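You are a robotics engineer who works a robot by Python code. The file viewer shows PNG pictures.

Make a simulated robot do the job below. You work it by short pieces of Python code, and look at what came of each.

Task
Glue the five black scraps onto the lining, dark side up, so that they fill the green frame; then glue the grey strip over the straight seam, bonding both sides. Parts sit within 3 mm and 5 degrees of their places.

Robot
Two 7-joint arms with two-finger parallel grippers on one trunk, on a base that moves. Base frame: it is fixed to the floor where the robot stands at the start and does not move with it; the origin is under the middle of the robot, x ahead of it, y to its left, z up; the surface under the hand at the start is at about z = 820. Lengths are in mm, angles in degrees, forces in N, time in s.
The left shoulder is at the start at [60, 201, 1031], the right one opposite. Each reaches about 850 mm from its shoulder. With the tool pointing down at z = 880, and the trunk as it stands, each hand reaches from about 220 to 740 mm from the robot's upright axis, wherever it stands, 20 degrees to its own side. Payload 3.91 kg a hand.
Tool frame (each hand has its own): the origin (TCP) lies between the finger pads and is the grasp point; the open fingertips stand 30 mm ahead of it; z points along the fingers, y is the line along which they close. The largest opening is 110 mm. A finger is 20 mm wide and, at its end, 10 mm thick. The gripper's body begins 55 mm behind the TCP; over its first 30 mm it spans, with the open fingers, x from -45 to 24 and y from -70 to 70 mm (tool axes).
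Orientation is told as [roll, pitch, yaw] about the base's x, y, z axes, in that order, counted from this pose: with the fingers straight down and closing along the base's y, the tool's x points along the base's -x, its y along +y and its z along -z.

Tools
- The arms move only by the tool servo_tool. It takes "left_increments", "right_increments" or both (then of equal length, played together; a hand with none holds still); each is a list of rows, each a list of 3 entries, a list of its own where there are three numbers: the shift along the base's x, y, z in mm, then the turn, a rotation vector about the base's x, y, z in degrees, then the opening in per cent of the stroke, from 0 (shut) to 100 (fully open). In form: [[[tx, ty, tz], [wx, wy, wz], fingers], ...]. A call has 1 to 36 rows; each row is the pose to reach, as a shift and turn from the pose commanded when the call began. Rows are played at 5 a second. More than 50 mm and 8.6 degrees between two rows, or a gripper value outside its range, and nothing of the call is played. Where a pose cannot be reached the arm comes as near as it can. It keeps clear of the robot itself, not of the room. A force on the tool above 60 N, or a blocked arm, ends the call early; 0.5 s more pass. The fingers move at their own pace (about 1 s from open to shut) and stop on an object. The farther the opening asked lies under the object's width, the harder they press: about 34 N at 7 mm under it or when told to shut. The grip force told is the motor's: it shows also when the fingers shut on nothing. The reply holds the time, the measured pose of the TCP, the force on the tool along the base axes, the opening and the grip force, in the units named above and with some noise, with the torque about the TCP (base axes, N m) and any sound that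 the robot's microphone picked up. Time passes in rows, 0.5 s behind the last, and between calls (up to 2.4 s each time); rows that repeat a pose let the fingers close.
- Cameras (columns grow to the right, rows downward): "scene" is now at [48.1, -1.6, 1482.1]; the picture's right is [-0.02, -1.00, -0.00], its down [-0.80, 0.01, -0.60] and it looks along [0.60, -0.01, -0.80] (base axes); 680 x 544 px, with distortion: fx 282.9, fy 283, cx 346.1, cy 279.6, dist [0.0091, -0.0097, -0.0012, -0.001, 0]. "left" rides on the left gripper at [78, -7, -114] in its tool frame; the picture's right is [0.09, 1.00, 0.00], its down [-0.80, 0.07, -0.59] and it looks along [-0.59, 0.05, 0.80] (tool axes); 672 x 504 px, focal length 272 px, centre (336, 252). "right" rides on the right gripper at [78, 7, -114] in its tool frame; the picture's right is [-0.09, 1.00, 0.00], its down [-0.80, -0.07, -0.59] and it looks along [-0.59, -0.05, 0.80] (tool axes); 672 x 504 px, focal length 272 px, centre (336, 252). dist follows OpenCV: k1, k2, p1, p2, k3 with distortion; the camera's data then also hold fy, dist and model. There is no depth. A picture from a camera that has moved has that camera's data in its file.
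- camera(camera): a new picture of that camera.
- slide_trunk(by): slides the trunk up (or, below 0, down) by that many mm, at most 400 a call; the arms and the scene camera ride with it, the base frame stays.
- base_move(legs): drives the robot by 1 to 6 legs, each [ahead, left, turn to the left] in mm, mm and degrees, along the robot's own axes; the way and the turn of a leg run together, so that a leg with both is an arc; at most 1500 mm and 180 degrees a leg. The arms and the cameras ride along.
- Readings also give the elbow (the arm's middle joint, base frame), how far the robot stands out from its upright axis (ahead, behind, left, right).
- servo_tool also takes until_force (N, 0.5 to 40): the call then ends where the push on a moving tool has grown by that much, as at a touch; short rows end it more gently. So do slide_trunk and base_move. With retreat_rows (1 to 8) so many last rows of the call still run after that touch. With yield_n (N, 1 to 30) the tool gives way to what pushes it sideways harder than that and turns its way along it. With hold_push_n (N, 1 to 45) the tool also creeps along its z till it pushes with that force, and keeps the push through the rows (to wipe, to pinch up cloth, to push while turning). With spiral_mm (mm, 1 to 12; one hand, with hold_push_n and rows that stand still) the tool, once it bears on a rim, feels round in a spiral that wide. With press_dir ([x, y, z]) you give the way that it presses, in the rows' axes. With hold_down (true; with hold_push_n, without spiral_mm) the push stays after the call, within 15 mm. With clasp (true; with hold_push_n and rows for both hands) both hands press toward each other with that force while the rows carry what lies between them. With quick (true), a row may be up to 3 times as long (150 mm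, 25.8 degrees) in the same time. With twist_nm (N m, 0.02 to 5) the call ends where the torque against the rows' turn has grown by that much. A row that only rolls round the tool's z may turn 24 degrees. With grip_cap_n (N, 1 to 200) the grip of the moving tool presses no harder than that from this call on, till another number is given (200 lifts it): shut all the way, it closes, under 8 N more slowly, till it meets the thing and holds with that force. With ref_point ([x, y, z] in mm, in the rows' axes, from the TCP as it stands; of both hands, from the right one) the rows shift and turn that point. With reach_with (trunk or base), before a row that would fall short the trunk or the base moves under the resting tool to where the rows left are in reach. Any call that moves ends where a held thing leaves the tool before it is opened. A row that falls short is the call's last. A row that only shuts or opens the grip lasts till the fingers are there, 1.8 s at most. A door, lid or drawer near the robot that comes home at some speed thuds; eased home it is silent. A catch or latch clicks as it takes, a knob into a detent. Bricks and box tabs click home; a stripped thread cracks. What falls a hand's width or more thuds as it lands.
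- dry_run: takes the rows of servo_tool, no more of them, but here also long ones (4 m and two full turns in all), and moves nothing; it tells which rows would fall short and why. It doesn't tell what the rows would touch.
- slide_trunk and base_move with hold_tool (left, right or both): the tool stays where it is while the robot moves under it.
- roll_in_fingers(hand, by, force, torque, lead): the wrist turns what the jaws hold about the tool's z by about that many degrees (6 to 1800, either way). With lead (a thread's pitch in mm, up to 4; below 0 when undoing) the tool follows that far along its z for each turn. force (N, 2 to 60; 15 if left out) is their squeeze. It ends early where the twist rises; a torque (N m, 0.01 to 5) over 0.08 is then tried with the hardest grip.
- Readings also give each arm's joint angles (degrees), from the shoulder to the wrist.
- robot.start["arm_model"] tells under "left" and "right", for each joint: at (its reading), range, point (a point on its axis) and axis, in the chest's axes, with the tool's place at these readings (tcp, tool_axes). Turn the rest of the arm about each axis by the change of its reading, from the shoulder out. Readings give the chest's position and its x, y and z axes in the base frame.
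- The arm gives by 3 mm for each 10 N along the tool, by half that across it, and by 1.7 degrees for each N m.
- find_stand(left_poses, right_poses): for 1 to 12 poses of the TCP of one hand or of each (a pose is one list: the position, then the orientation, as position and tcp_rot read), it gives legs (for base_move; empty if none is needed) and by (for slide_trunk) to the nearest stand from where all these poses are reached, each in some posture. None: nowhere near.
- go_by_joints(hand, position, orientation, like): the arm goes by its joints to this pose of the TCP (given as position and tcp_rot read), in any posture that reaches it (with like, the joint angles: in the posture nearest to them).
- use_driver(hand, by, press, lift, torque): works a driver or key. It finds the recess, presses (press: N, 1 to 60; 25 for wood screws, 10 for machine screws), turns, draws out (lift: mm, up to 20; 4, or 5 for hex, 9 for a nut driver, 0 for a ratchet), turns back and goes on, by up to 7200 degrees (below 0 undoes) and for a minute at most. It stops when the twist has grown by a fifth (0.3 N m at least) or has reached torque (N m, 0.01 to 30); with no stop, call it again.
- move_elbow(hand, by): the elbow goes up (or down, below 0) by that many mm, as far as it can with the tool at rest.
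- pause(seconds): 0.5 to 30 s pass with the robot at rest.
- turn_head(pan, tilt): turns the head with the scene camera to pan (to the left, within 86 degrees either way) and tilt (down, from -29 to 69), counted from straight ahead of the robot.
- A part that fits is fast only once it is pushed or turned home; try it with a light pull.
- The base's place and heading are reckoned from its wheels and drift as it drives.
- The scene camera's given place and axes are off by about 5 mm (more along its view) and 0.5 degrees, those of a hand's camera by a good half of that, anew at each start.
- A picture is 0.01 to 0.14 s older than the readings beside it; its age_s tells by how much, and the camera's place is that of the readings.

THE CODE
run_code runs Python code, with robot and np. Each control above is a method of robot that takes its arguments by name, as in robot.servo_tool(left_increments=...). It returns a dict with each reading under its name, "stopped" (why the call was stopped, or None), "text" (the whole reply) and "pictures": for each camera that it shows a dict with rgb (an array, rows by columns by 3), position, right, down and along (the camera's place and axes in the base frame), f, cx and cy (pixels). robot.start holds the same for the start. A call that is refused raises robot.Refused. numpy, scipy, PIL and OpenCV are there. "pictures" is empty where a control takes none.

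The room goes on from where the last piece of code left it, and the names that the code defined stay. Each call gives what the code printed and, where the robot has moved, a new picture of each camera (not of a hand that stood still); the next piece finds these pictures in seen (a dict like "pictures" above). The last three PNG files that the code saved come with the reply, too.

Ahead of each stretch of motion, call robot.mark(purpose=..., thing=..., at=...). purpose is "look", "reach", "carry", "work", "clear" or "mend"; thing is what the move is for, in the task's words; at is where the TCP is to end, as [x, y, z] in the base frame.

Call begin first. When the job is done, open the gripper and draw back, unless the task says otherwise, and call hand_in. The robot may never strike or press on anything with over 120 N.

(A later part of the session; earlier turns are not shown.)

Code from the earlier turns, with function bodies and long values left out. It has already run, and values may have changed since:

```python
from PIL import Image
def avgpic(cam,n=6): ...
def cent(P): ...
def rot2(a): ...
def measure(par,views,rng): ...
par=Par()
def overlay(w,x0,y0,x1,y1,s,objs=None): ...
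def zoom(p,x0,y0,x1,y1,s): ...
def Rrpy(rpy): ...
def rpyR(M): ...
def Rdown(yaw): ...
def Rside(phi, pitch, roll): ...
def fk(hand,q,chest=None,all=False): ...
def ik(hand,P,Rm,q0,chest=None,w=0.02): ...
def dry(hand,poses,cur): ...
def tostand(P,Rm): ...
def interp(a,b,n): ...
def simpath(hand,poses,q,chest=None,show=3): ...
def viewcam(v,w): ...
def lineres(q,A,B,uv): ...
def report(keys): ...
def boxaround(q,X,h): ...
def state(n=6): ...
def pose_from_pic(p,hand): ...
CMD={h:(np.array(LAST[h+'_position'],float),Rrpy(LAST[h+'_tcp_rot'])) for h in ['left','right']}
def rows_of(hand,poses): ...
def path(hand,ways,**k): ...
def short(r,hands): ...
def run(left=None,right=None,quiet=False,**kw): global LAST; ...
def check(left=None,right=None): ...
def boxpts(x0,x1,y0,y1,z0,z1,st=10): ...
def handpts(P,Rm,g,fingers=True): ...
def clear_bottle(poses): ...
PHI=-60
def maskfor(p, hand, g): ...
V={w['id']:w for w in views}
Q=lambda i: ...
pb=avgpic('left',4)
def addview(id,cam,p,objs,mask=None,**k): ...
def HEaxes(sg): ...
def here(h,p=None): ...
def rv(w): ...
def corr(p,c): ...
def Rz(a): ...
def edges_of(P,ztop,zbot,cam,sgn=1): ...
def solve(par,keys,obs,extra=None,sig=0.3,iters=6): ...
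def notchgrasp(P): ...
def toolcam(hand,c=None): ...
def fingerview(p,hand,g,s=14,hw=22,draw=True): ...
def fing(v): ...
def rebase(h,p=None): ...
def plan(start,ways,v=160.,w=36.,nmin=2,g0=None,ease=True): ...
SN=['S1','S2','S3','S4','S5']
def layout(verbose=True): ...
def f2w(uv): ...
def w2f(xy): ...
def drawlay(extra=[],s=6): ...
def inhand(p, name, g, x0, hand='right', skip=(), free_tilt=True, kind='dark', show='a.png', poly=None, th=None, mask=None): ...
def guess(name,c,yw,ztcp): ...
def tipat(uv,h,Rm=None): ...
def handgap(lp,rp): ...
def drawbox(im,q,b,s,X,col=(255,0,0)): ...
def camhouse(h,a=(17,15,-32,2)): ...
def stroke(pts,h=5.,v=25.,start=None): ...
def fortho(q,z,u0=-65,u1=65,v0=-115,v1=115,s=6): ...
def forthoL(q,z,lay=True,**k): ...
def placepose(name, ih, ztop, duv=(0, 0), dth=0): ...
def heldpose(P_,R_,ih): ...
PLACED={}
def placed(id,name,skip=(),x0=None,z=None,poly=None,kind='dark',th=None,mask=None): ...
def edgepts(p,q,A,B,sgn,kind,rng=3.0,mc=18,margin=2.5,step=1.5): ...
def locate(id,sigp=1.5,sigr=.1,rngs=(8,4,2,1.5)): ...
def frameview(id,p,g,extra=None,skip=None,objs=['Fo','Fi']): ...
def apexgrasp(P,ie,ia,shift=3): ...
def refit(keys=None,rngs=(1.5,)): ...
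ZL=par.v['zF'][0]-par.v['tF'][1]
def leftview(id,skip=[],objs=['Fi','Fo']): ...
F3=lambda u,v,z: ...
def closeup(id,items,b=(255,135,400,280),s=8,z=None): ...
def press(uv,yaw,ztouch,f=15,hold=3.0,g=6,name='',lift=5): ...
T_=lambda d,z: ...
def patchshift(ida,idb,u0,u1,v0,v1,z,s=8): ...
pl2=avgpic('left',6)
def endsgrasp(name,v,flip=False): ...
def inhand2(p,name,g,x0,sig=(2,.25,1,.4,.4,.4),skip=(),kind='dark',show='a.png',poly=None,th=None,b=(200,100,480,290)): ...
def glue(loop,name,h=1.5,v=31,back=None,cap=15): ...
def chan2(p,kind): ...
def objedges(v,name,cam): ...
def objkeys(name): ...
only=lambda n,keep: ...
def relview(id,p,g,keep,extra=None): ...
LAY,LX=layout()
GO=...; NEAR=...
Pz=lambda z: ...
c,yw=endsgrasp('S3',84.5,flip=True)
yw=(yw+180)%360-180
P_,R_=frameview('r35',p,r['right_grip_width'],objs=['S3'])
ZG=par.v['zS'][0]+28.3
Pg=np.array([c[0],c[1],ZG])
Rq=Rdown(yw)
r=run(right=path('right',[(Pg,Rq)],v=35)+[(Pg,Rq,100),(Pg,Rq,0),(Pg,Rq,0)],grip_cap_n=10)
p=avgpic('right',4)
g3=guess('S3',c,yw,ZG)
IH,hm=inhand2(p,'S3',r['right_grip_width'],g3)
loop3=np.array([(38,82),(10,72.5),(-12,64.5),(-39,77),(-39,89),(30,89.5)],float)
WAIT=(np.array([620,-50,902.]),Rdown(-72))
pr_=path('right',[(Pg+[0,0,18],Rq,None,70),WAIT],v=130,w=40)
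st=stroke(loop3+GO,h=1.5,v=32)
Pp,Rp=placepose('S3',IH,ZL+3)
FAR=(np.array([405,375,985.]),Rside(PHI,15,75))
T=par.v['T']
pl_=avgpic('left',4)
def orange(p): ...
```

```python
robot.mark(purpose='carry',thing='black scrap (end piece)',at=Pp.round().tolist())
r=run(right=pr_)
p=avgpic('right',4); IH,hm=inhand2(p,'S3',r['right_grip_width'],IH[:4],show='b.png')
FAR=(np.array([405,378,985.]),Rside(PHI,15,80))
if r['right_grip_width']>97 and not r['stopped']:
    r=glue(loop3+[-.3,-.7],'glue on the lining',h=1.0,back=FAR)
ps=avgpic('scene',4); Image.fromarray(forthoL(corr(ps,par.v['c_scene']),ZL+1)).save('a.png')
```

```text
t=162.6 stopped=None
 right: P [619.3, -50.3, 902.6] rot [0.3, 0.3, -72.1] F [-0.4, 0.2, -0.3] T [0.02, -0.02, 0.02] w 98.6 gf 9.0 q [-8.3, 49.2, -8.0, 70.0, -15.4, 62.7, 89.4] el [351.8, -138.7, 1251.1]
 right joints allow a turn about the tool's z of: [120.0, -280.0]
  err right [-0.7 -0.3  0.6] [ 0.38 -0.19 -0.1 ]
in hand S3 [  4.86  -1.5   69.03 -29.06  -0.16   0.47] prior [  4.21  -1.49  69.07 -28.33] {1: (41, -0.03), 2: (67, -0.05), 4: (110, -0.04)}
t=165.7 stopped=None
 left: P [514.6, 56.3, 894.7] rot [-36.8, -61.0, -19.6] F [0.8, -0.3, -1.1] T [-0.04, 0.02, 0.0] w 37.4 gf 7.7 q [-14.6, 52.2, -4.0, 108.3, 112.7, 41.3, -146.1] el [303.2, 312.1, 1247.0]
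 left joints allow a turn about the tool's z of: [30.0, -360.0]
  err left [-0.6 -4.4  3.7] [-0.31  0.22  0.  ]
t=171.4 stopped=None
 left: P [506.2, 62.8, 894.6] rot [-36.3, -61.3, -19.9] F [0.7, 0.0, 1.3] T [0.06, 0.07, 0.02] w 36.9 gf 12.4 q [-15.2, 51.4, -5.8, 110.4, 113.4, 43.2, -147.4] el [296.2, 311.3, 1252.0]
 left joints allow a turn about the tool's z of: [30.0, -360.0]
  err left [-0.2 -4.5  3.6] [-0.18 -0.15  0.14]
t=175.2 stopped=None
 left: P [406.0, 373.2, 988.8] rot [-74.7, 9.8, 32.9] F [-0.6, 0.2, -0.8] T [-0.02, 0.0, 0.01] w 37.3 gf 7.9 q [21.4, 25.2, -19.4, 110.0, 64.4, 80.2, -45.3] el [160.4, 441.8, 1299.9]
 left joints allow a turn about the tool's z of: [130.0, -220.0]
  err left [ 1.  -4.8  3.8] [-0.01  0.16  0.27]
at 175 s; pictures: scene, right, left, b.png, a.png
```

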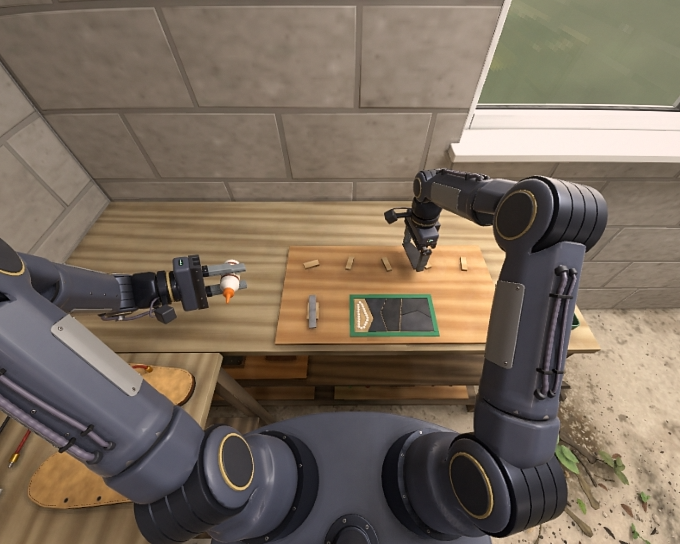

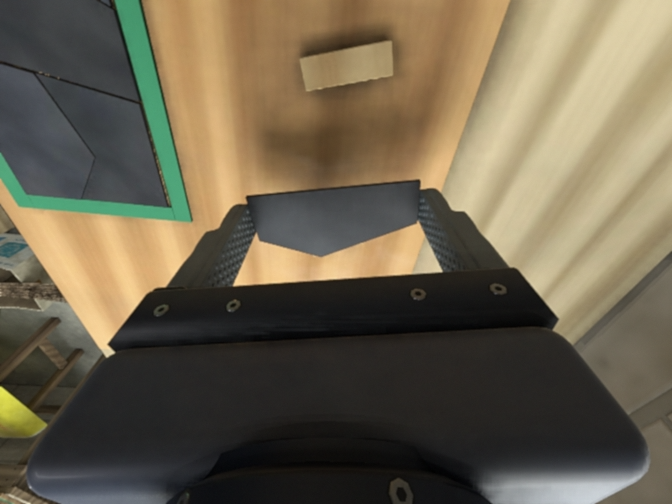

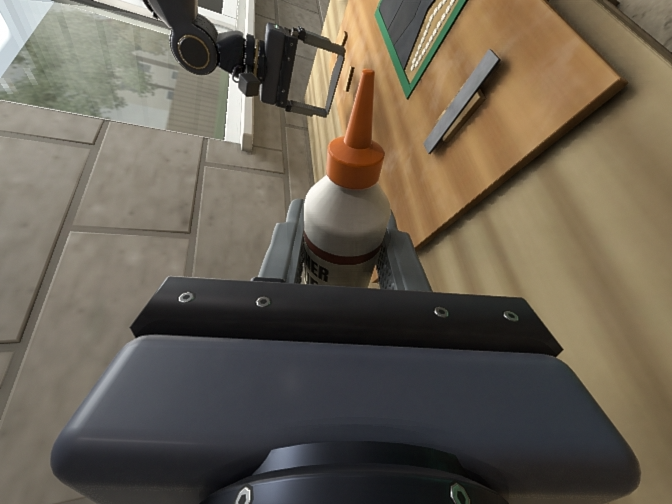

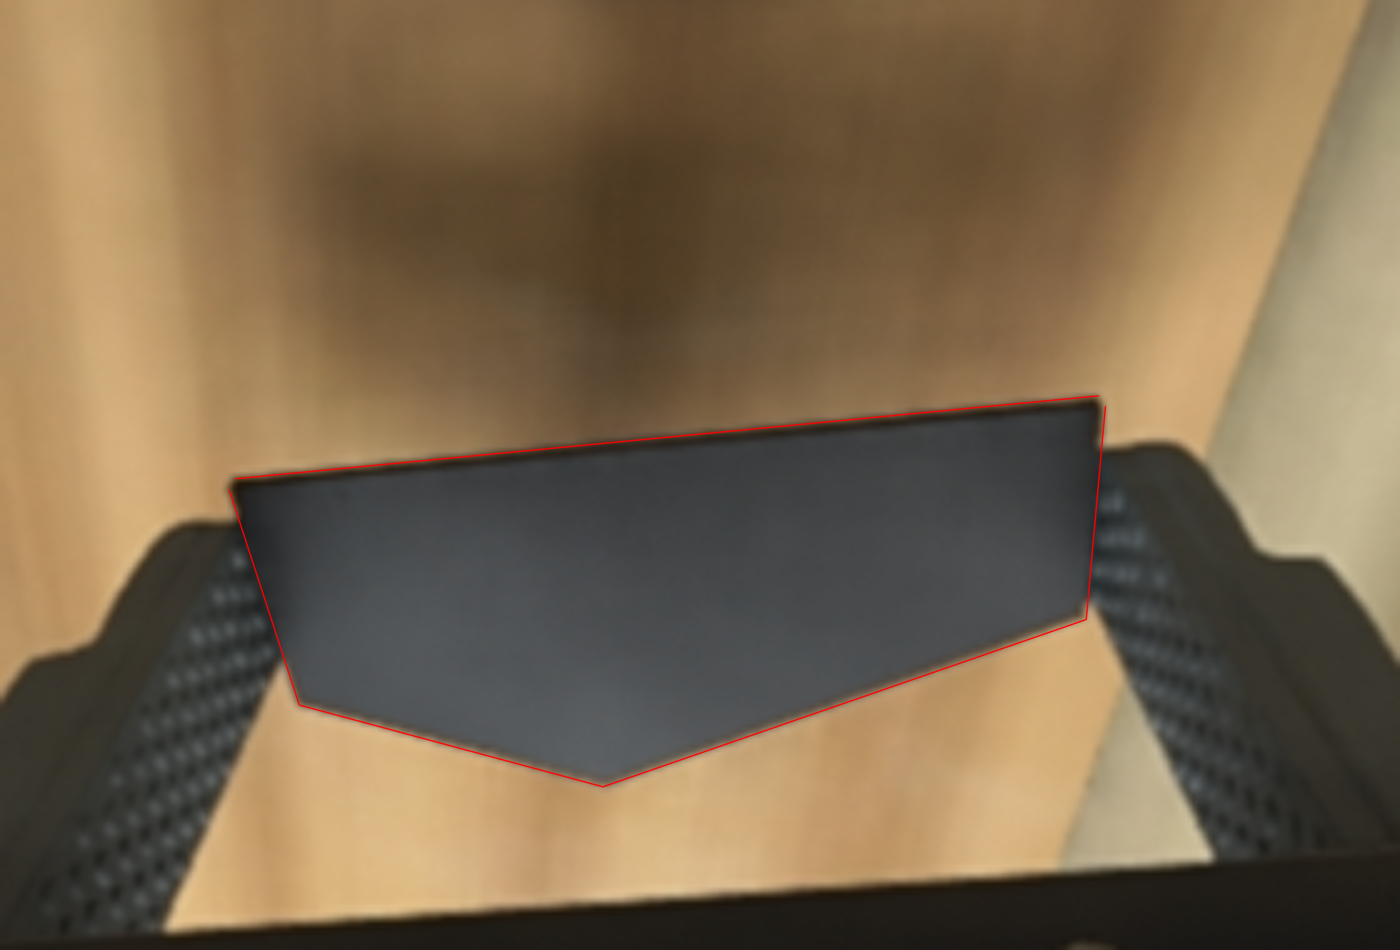

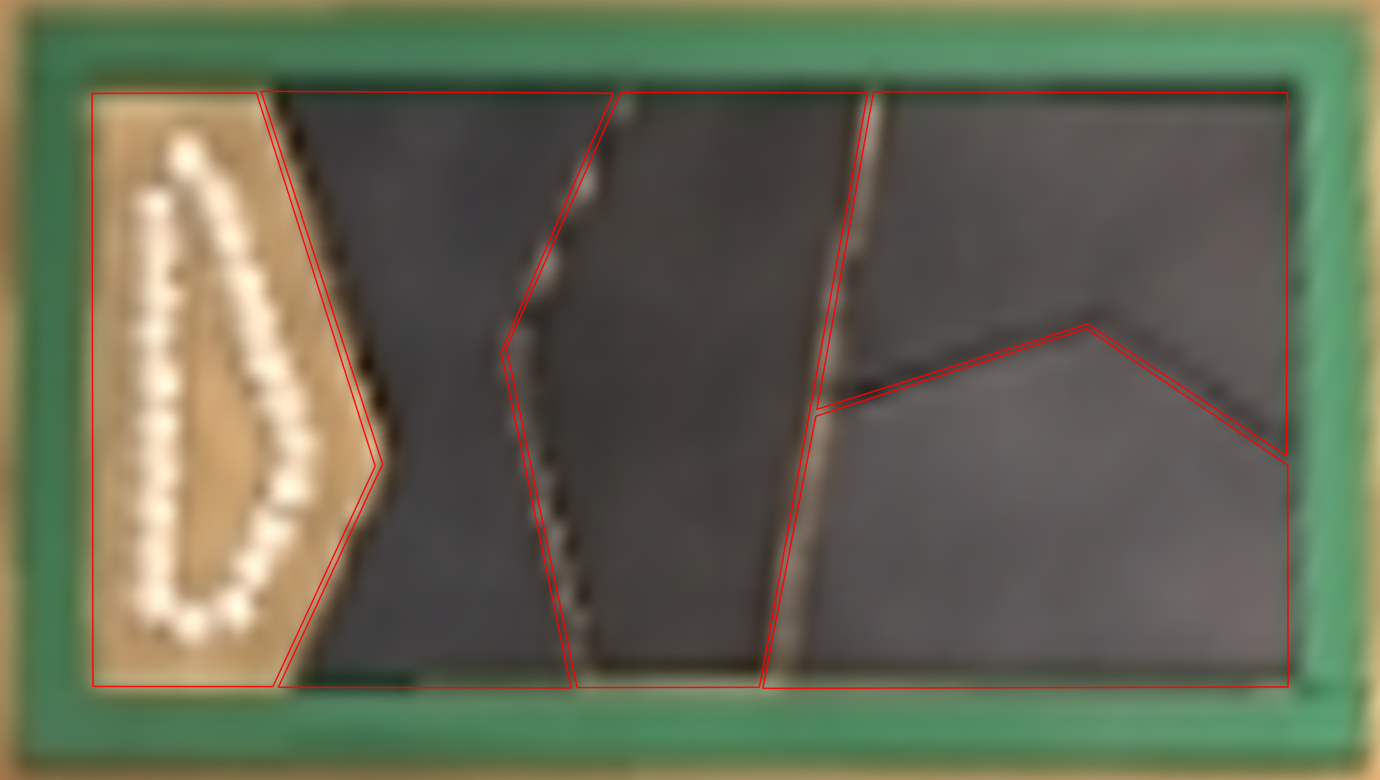

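```python
IH=np.array([4.55,-1.5,69.05,-28.7,0,0.2])
Pp,Rp=placepose('S3',IH,ZL+3,duv=(0.1,-0.5)); Pp[2]=864.7
print(Pp,rpyR(Rp))
pl=path('right',[(Pp+[30,-22,30],Rp),(Pp+[0,0,14],Rp),(Pp+[0,0,6],Rp,None,40)],v=190,w=40)
print(len(pl)); print(handgap([CMD['left']],[pl[-1][:2]]) if True else '')
robot.mark(purpose='carry',thing='black scrap',at=Pp.round().tolist())
r=run(right=pl,grip_cap_n=10)
p=avgpic('right',4)
P_,R_=frameview('r36',p,98.6,hm,objs=['Fo','Fg'])
IH2,hm=inhand2(p,'S3',98.6,IH[:4],show='a.png')
print(heldpose(P_,R_,IH2)); print(heldpose(P_,R_,IH))
```

```text
[433.18  84.44 864.7 ] [  0.     0.   -83.98]
9
153.59897851421852
t=178.1 stopped=None
 right: P [432.4, 82.4, 872.9] rot [0.3, 0.1, -83.9] F [0.0, 0.1, -0.4] T [0.01, 0.02, 0.0] w 98.6 gf 9.3 q [-34.3, 42.8, -11.6, 104.9, -15.5, 42.3, 128.4] el [278.7, -64.3, 1307.4]
 right joints allow a turn about the tool's z of: [110.0, -340.0]
  err right [-0.8 -2.   2.2] [ 0.13 -0.29  0.07]
r36 (0.223, 229) d [ 0.27 -0.54 -0.09  0.03  0.02 -0.01] sd [0.33 0.29 0.15] TCP by picture [433.77  83.46 871.22] [  0.21   0.01 -83.99]
    {'Fo.1': (22, -0.32), 'Fo.2': (149, -0.05), 'Fo.3': (25, -0.33), 'Fg.1': (6, 0.32), 'Fg.2': (9, -0.52), 'Fg.3': (18, 0.42)}
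in hand S3 [  4.34  -1.5   69.04 -28.7    0.    -0.  ] prior [  4.55  -1.5   69.05 -28.7 ] {4: (115, 0.02)}
(array([-0.88, 78.98]), np.float64(-21.46167365892675), np.float64(842.5153716083257), array([-0.21, -0.03]))
(array([-0.88, 78.78]), np.float64(-21.455257768761115), np.float64(842.5188128971213), array([-0.19, -0.23]))
at 178 s; pictures: scene, right, a.png
```

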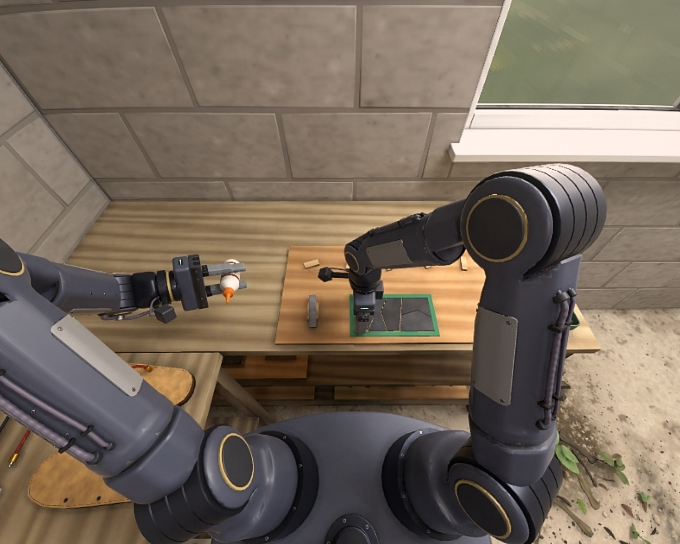

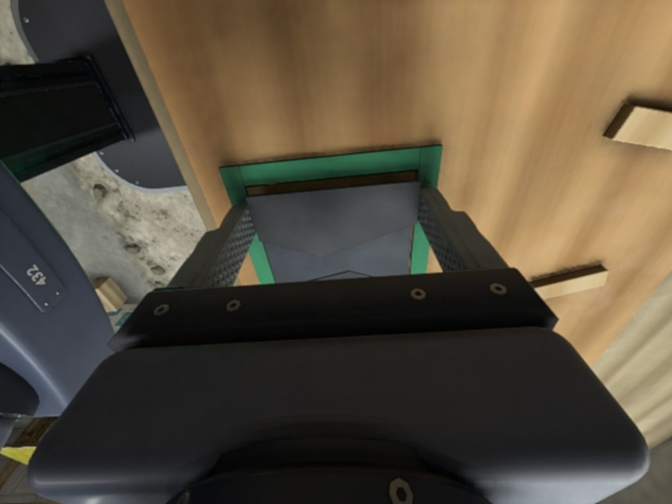

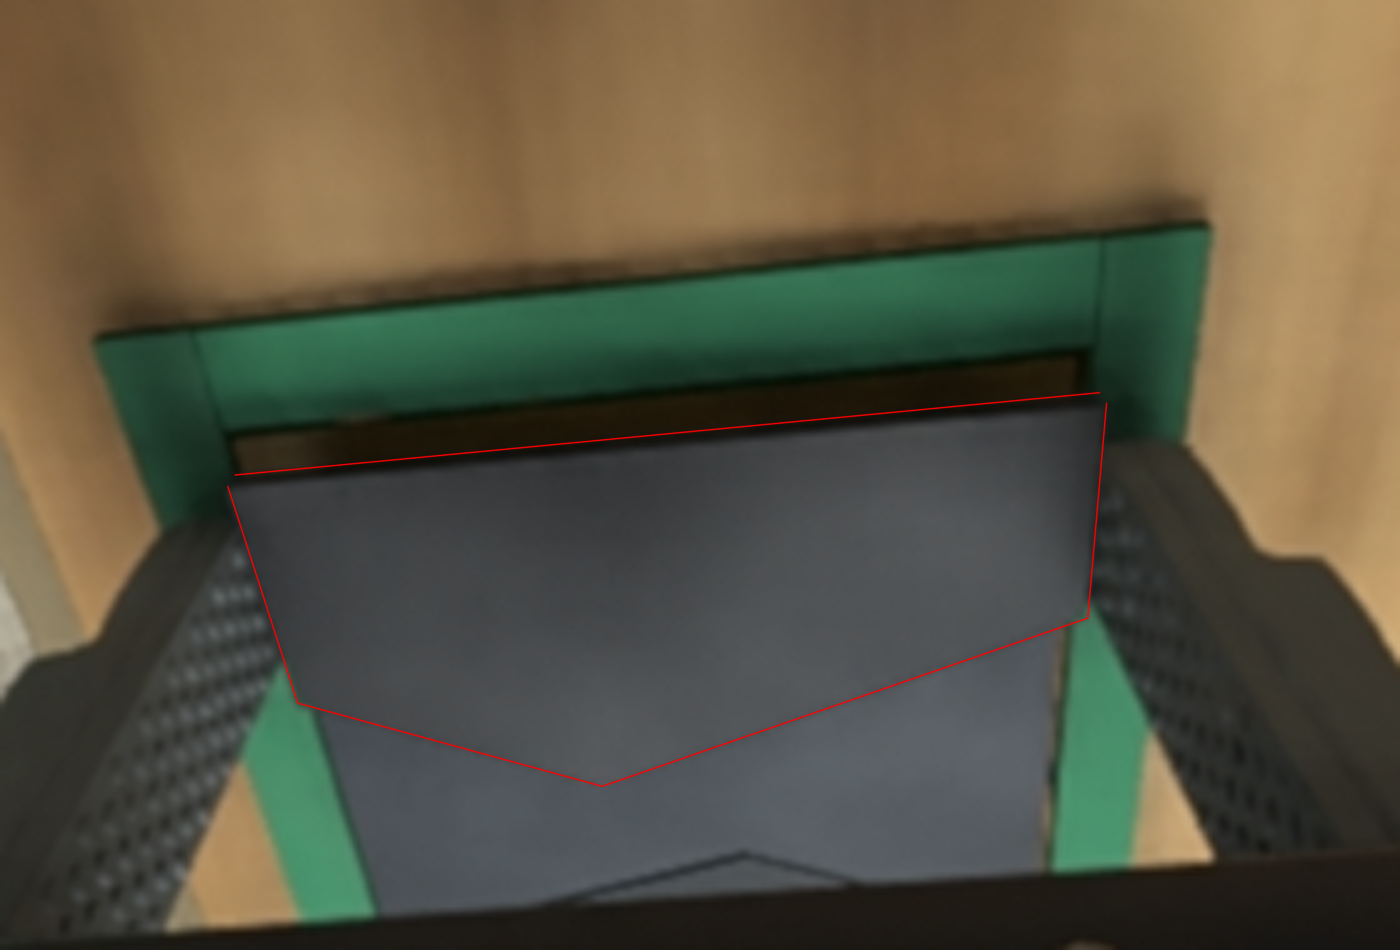

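```python
i=SN.index('S3'); print(((par.v['S3']-cent(par.v['S3']))@rot2(LX[i][2]).T+LX[i][:2]).round(1))
print(((par.v['S2']-cent(par.v['S2']))@rot2(PLACED['S2'][2]).T+PLACED['S2'][:2]).round(1))
IH=np.array([4.4,-1.5,69.04,-28.7,0,0.0])
Pp,Rp=placepose('S3',IH,ZL+3,duv=(0.05,-0.45)); Pp[2]=864.7
CMD['right']=(P_,R_)
print(Pp-P_)
rows=[(Pp+[0,0,3.5],Rp,0),(Pp+[0,0,1.2],Rp,0),(Pp,Rp,0)]
robot.mark(purpose='carry',thing='black scrap',at=Pp.round().tolist())
r=run(right=rows,grip_cap_n=10)
p=avgpic('right',4)
P_,R_=frameview('r37',p,98.6,hm,objs=['Fo','Fg'])
IH2,hm=inhand2(p,'S3',98.6,IH[:4],show='a.png')
print(heldpose(P_,R_,IH2))
```

```text
[[-49.4  99.5]
 [-49.4  69.5]
 [-12.7  52.5]
 [ 49.5  72.2]
 [ 49.4  99.6]]
[[ 48.3  11.7]
 [ 48.6  70.4]
 [-13.5  50.1]
 [-50.7  67.5]
 [-50.8  18.7]
 [  5.1  30.4]]
[-0.64  0.87 -6.52]
t=179.0 stopped=None
 right: P [432.5, 82.9, 866.3] rot [0.3, 0.1, -83.9] F [0.2, -0.1, 0.0] T [0.0, 0.02, -0.03] w 98.6 gf 9.1 q [-34.3, 43.7, -11.7, 105.0, -15.5, 41.2, 128.6] el [280.5, -63.2, 1304.7]
 right joints allow a turn about the tool's z of: [110.0, -340.0]
  err right [-0.6 -1.4  1.6] [ 0.13 -0.29  0.06]
r37 (0.053, 213) d [ 0.38 -2.09  0.02  0.06  0.03 -0.04] sd [0.32 0.27 0.14] TCP by picture [432.84  84.77 865.09] [  0.25   0.01 -83.92]
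    {'Fo.1': (13, -0.29), 'Fo.2': (153, -0.29), 'Fo.3': (19, -0.36), 'Fg.1': (10, 0.32), 'Fg.3': (18, 0.41)}
in hand S3 [  4.32  -1.5   68.82 -28.7    0.01  -0.  ] prior [  4.4   -1.5   69.04 -28.7 ] {4: (6, -0.0)}
(array([-1.63, 80.41]), np.float64(-21.613215698452223), np.float64(836.3809666926719), array([-0.26, -0.04]))
at 179 s; pictures: scene, right, a.png
```

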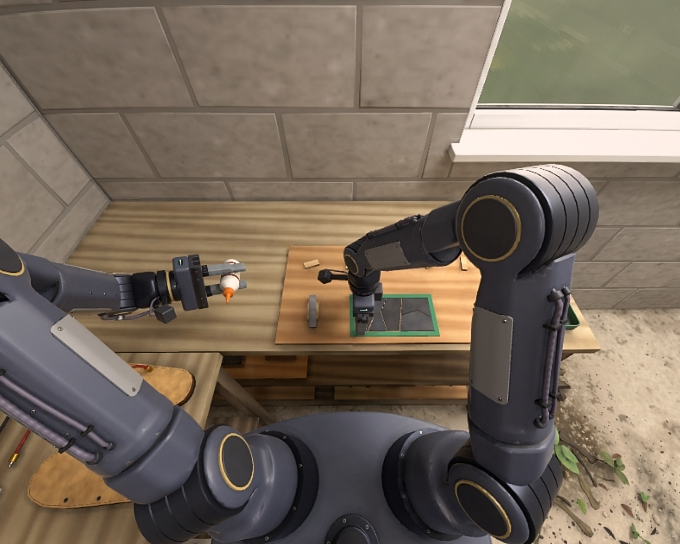

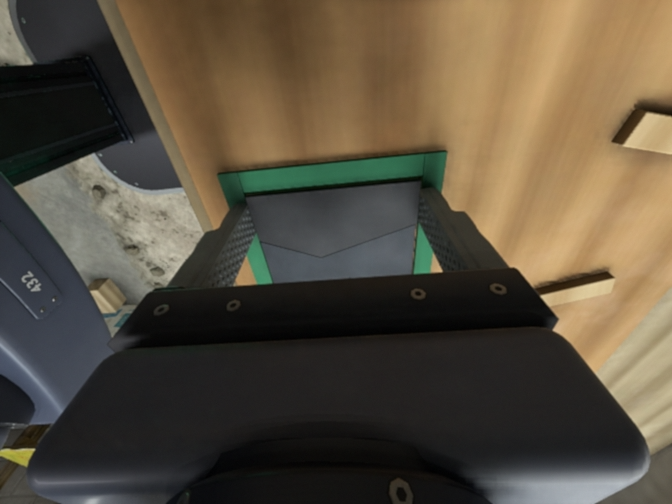

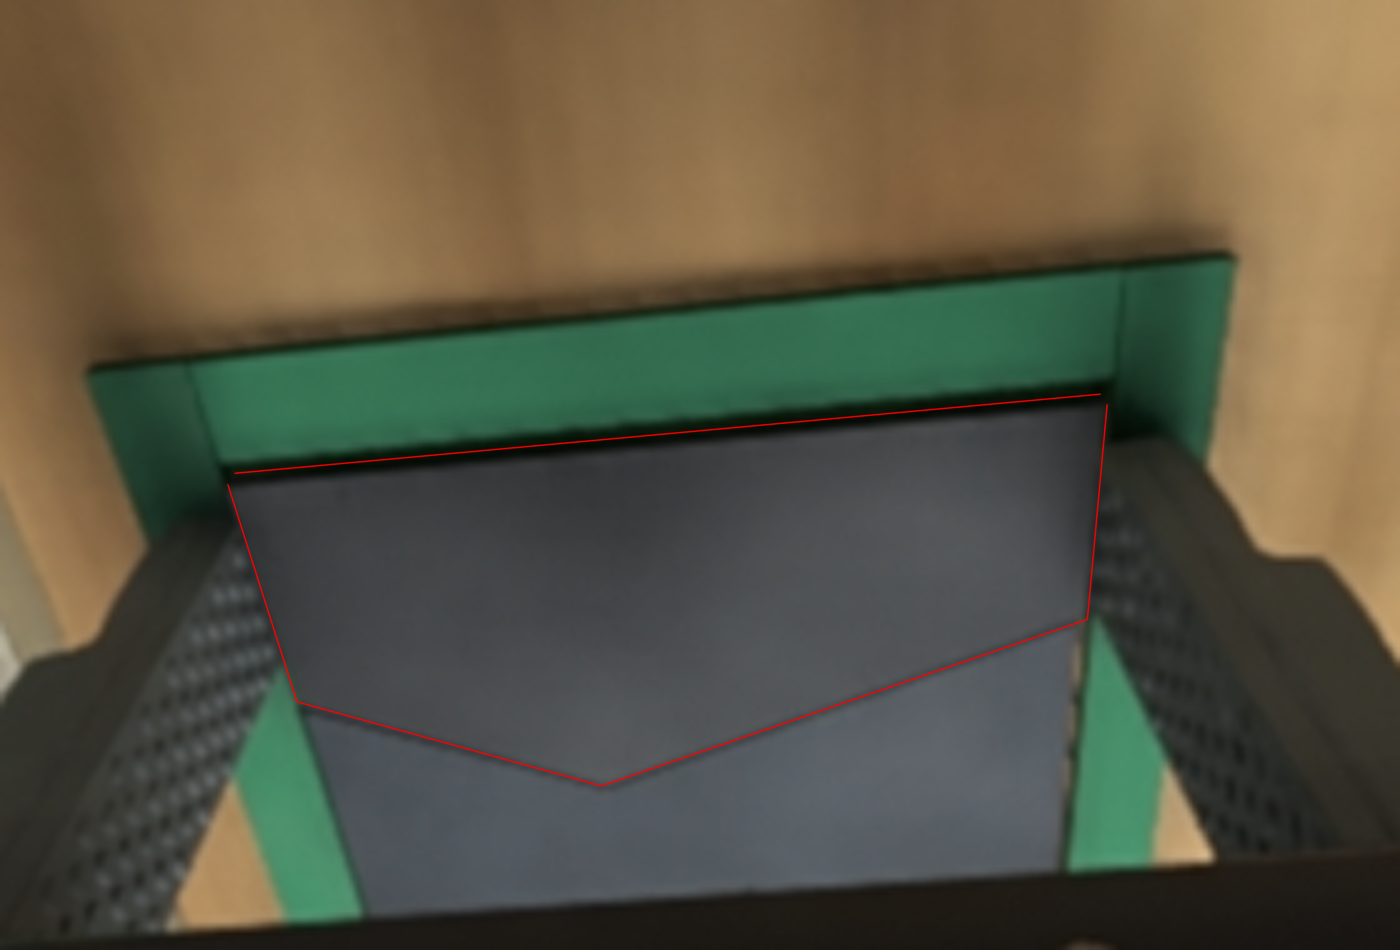

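```python
Pc,Rc=CMD['right']
robot.mark(purpose='clear',thing='black scrap',at=(Pc+[0,0,7]).round().tolist())
r=run(right=[(Pc,Rc,96)]*3+[(Pc+[0,0,3],Rc,96),(Pc+[0,0,7],Rc,96)],grip_cap_n=200)
p=avgpic('right',4)
P_,R_=frameview('r38',p,r['right_opening'] if 'right_opening' in r else 105.6,None,objs=['Fo','Fg'])
x=placed('r38','S3')
Image.fromarray(zoom(p,200,120,480,290,5)).save('a.png')
```

```text
t=180.7 stopped=None
 right: P [431.5, 83.3, 871.9] rot [0.2, 0.0, -83.9] F [0.0, 0.4, -0.2] T [0.02, 0.02, -0.01] w 105.2 gf 0.0 q [-34.6, 42.8, -11.7, 104.9, -15.3, 42.3, 128.5] el [280.0, -67.0, 1306.2]
 right joints allow a turn about the tool's z of: [110.0, -340.0]
  err right [-1.6 -1.   0.2] [ 0.02 -0.2   0.07]
r38 (0.455, 363) d [ 0.55 -0.53  0.16 -0.    0.04 -0.05] sd [0.33 0.29 0.15] TCP by picture [432.08  84.21 871.26] [  0.24   0.05 -84.  ]
    {'Fo.1': (25, -0.39), 'Fo.2': (148, 0.18), 'Fo.3': (31, -0.35), 'Fg.1': (11, 0.29), 'Fg.2': (109, -0.31), 'Fg.3': (39, 0.36)}
placed S3 [ -2.33  80.32 -22.93] off [-0.76  0.01 -1.49] {3: (16, -0.03)}
at 181 s; pictures: scene, right, a.png
```

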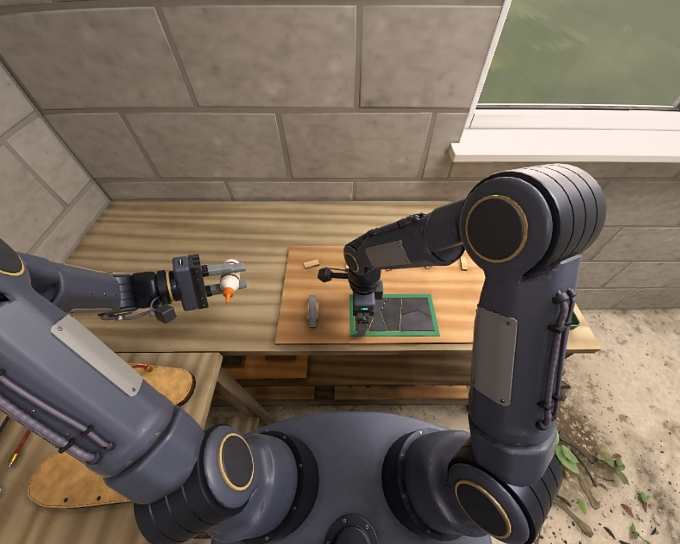

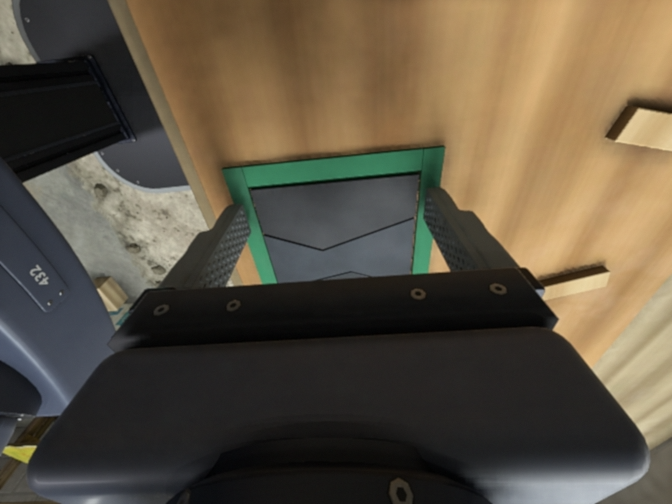

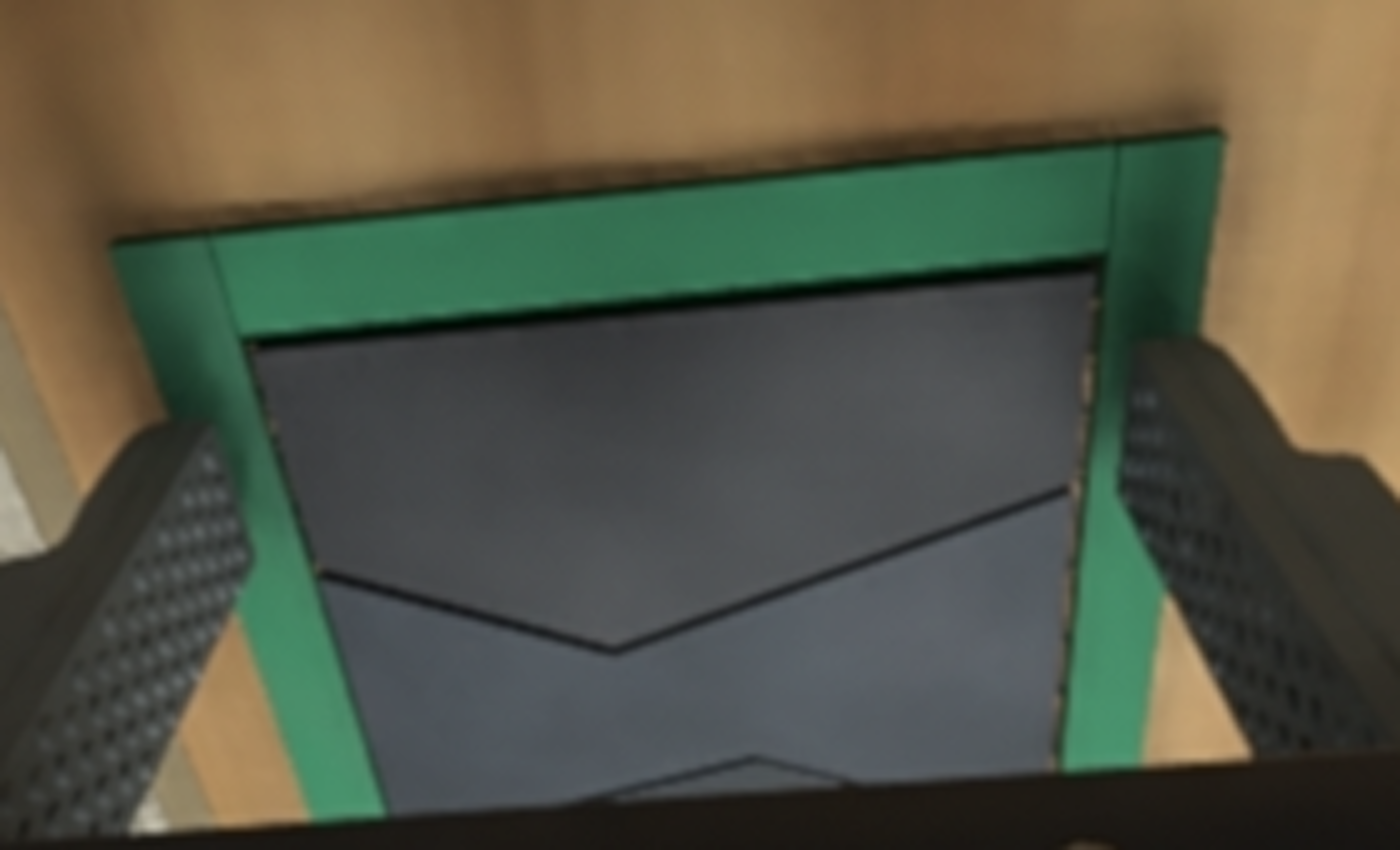

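```python
q=viewcam(par.v,V['r38']); q['rgb']=p['rgb']
im=forthoL(q,ZL+2.93)
Image.fromarray(im).save('a.png'); print(im.shape)
```

```text
(780, 1380, 3)
at 181 s; pictures: a.png
```

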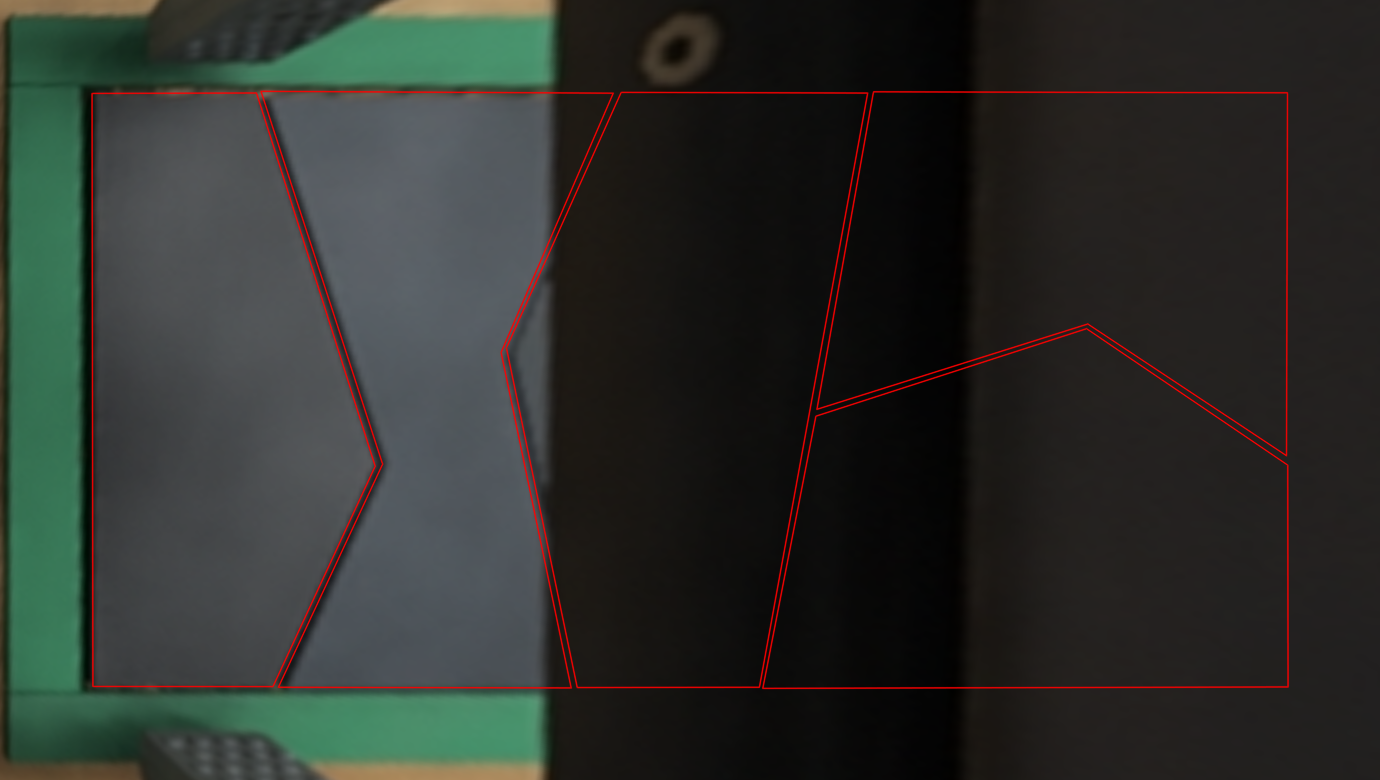

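```python
PLACED['S3']=np.array([-1.9,80.1,-21.5])
CMD['right']=(P_,R_)
r=press((-1,82),-84,866.1,f=15,hold=3.0,g=48,name='black scrap')
print(r['text'][:1200])
p=avgpic('right',3)
Image.fromarray(zoom(p,200,120,480,290,5)).save('a.png')
```

```text
t=182.0 stopped=None
 right: P [431.0, 80.8, 867.9] rot [0.0, -0.2, -83.9] F [0.0, 0.3, -0.8] T [-0.03, 0.01, 0.01] w 52.9 gf 0.0 q [-34.3, 43.3, -11.8, 105.1, -15.4, 41.8, 128.3] el [278.2, -65.0, 1303.5]
 right joints allow a turn about the tool's z of: [110.0, -340.0]
  err right [-1.4 -1.2  1.8] [-0.2  -0.02  0.1 ]
t=185.2 stopped=None
 right: P [431.0, 80.7, 867.3] rot [0.0, -0.1, -83.9] F [-1.8, -2.7, 14.4] T [-0.1, 0.12, 0.01] w 52.8 gf 0.1 q [-34.2, 43.6, -11.8, 104.9, -15.3, 41.7, 128.1] el [282.8, -66.3, 1306.5]
 right joints allow a turn about the tool's z of: [110.0, -340.0]
  err right [-1.4 -1.3  1.2] [-0.1  -0.01  0.1 ]
clock: 185.2
left_position: [405.7, 373.6, 988.8]
left_tcp_rot: [-74.9, 9.8, 33.0]
left_contact_force: [-1.2, -0.1, -1.1]
left_mean force: [0.03, 0.01, -1.03]
left_wrist_torque: [-0.02, 0.0, 0.0]
left_grip_width: 37.3
left_finger_force: 7.6
left_joint angles: [21.3, 25.2, -19.4, 109.8, 64.4, 80.2, -45.1]
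left_elbow: [157.9, 443.7, 1301.1]
right_position: [431.0, 80.7, 867.3]
right_tcp_rot: [0.0, -0.1, -83.9]
right_contact_force: [-1.8, -2.7, 14.4]
right_mean force: [-1.61, -1.8, 14.49]
right_wrist_torque: [-0.1, 0.12, 0.01]
right_grip_width: 52.8
right_finger_force: 0.1
right_joint angles: [-34.2, 43.6, -11.8, 104.9, -15.3, 41.7, 128.1]
right_elbow: [282.8, -66.3, 1306.5]
right joints allow a turn about the tool's z of: [110.0, -340.0]
trunk travel left (down, up): [-475.0, 115.0]
robot x, y, heading: [15.2, 70.4, 7.2]
stands out: [477.0, 287.0, 494.0, 297.0]
chest position: [11.9, 67.8, 1029.1]
chest axes: [[0.9925, 0.1224, -0.001], [-0.1224, 0.9925, -0.0009], [0.0009, 0.001, 1.0]]
head pan, tilt: [-1.1, 53.3]
at 185 s; pictures: scene, right, a.png
```

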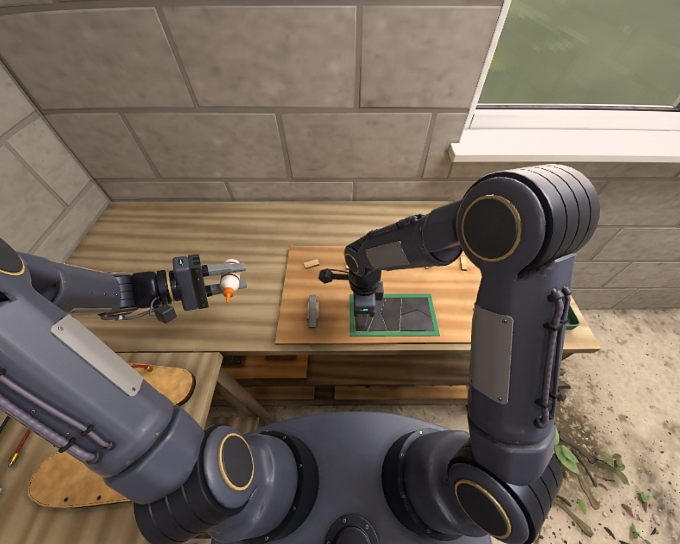

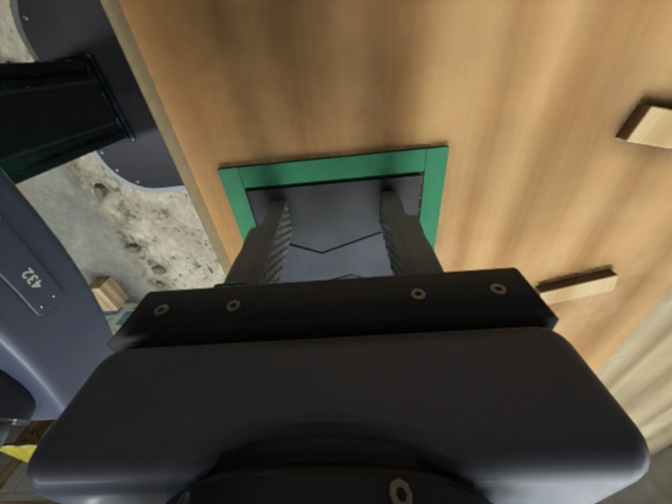

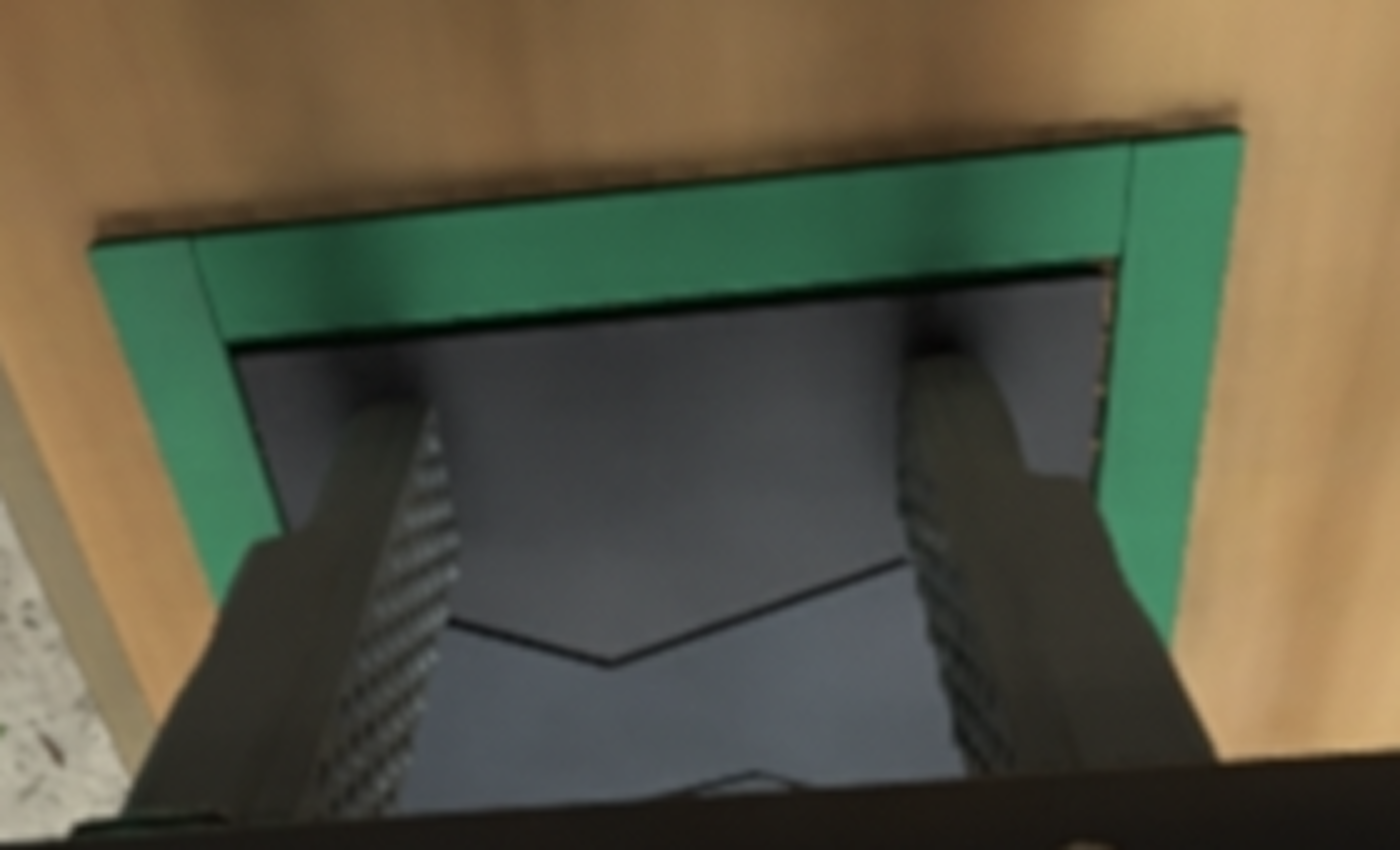

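```python
print(par.v['T'], par.v.get('zT'))
T=par.v['T']
Pg=np.array([T[0],T[1],869.2]); Rg2=Rdown(T[2]-90)
for dz in (0,20,40,60):
    print(dz,handgap([CMD['left']],[(Pg+[0,0,dz],Rg2)]))
for d in ([0,20,0],[0,30,0],[0,0,30],[0,25,20]):
    print(d,[round(handgap([(CMD['left'][0]+d,CMD['left'][1])],[(Pg+[0,0,dz],Rg2)]),1) for dz in (0,20,40)])
s=avgpic('scene',4)
Image.fromarray(zoom(s,190,235,460,350,5)).save('a.png')
```

```text
[425.97 210.47  10.58  98.27  18.26] [840.69   2.13]
0 29.068162677350465
20 29.429637129634028
40 40.03361604883909
60 51.91687826155453
[0, 20, 0] [np.float64(48.9), np.float64(48.8), np.float64(56.2)]
[0, 30, 0] [np.float64(58.6), np.float64(58.5), np.float64(64.8)]
[0, 0, 30] [np.float64(35.6), np.float64(31.0), np.float64(27.8)]
[0, 25, 20] [np.float64(57.8), np.float64(53.8), np.float64(53.6)]
at 185 s; pictures: a.png
```

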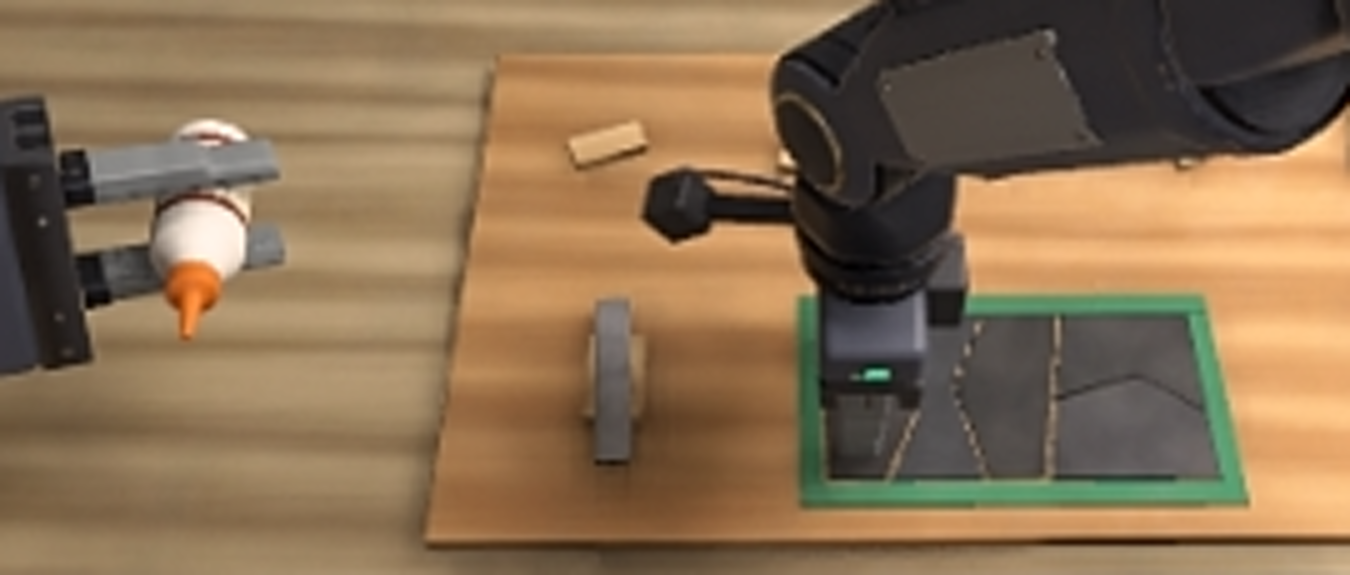

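```python
P_,R_=frameview('r39',p,52.8,None,objs=['Fo','Fg'])
print(CMD['right'][0],P_)
CMD['right']=(np.r_[P_[:2],P_[2]-4.7],Rdown(-84))
Pc,Rc=CMD['right']
Pg=np.array([T[0],T[1],869.2]); RgT=Rdown(T[2]-90)
pl=path('right',[(Pc+[0,0,14],Rc,48,70),(np.r_[(Pc[:2]+Pg[:2])/2,897],Rdown(-82),100),(Pg+[0,0,16],RgT,100)],v=170,w=40)
pl=[(a,b,48 if k<1 else 100) for k,(a,b,c) in enumerate(pl)]
for a in pl: print(a[0].round(1),a[2])
check(right=pl+[(Pg,RgT,100)])
```

```text
r39 (0.326, 284) d [ 1.63  0.48 -0.55 -0.    0.02  0.  ] sd [0.32 0.28 0.16] TCP by picture [432.44  82.65 865.96] [ -0.02  -0.17 -83.91]
    {'Fo.1': (32, -0.29), 'Fo.2': (154, 0.03), 'Fo.3': (22, -0.28), 'Fg.2': (67, -0.41), 'Fg.3': (9, 0.29)}
[432.38  81.98 861.6 ] [432.44  82.65 865.96]
[432.4  82.6 868.3] 48
[432.3  86.1 879.9] 100
[430.8 115.5 892. ] 100
[429.1 149.6 897. ] 100
[427.6 178.3 894.6] 100
[426.5 200.2 889.1] 100
[426.  210.5 885.2] 100
right 8 rows; max step 34.5 1.2
every row is in reach
at 185 s; pictures: scene
```

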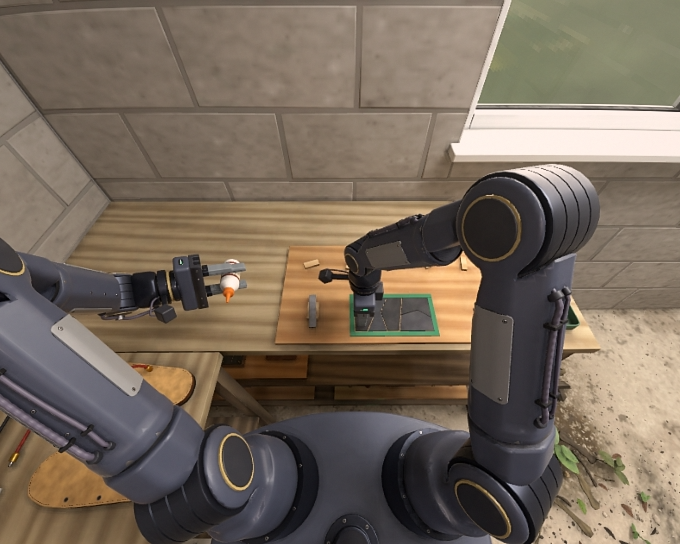

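```python
robot.mark(purpose='reach',thing='grey strip',at=Pg.round().tolist())
r=run(right=pl,grip_cap_n=200)
p=avgpic('right',4)
Image.fromarray(zoom(p,200,100,480,290,5)).save('a.png')
s=avgpic('scene',4)
Image.fromarray(zoom(s,190,235,460,350,5)).save('b.png')
P_,R_=frameview('r40',p,110,None,objs=['T'])
```

```text
t=187.1 stopped=None
 right: P [426.4, 209.1, 883.4] rot [0.0, 0.1, -79.6] F [0.1, 0.5, -0.2] T [0.04, 0.0, 0.02] w 110.0 gf 0.1 q [-44.0, 54.2, -8.1, 87.0, -11.2, 52.1, 133.1] el [278.1, 8.8, 1282.1]
 right joints allow a turn about the tool's z of: [90.0, -340.0]
  err right [ 0.4 -1.4 -1.8] [ 0.1   0.02 -0.18]
r40 (0.119, 240) d [-0.33 -0.7  -1.41  0.01 -0.   -0.01] sd [0.33 0.31 0.25] TCP by picture [425.91 210.22 883.73] [ -0.05   0.07 -79.66]
    {'T.0': (100, -0.04), 'T.1': (18, 0.02), 'T.2': (105, -0.1), 'T.3': (17, 0.03)}
at 187 s; pictures: scene, right, a.png, b.png
```

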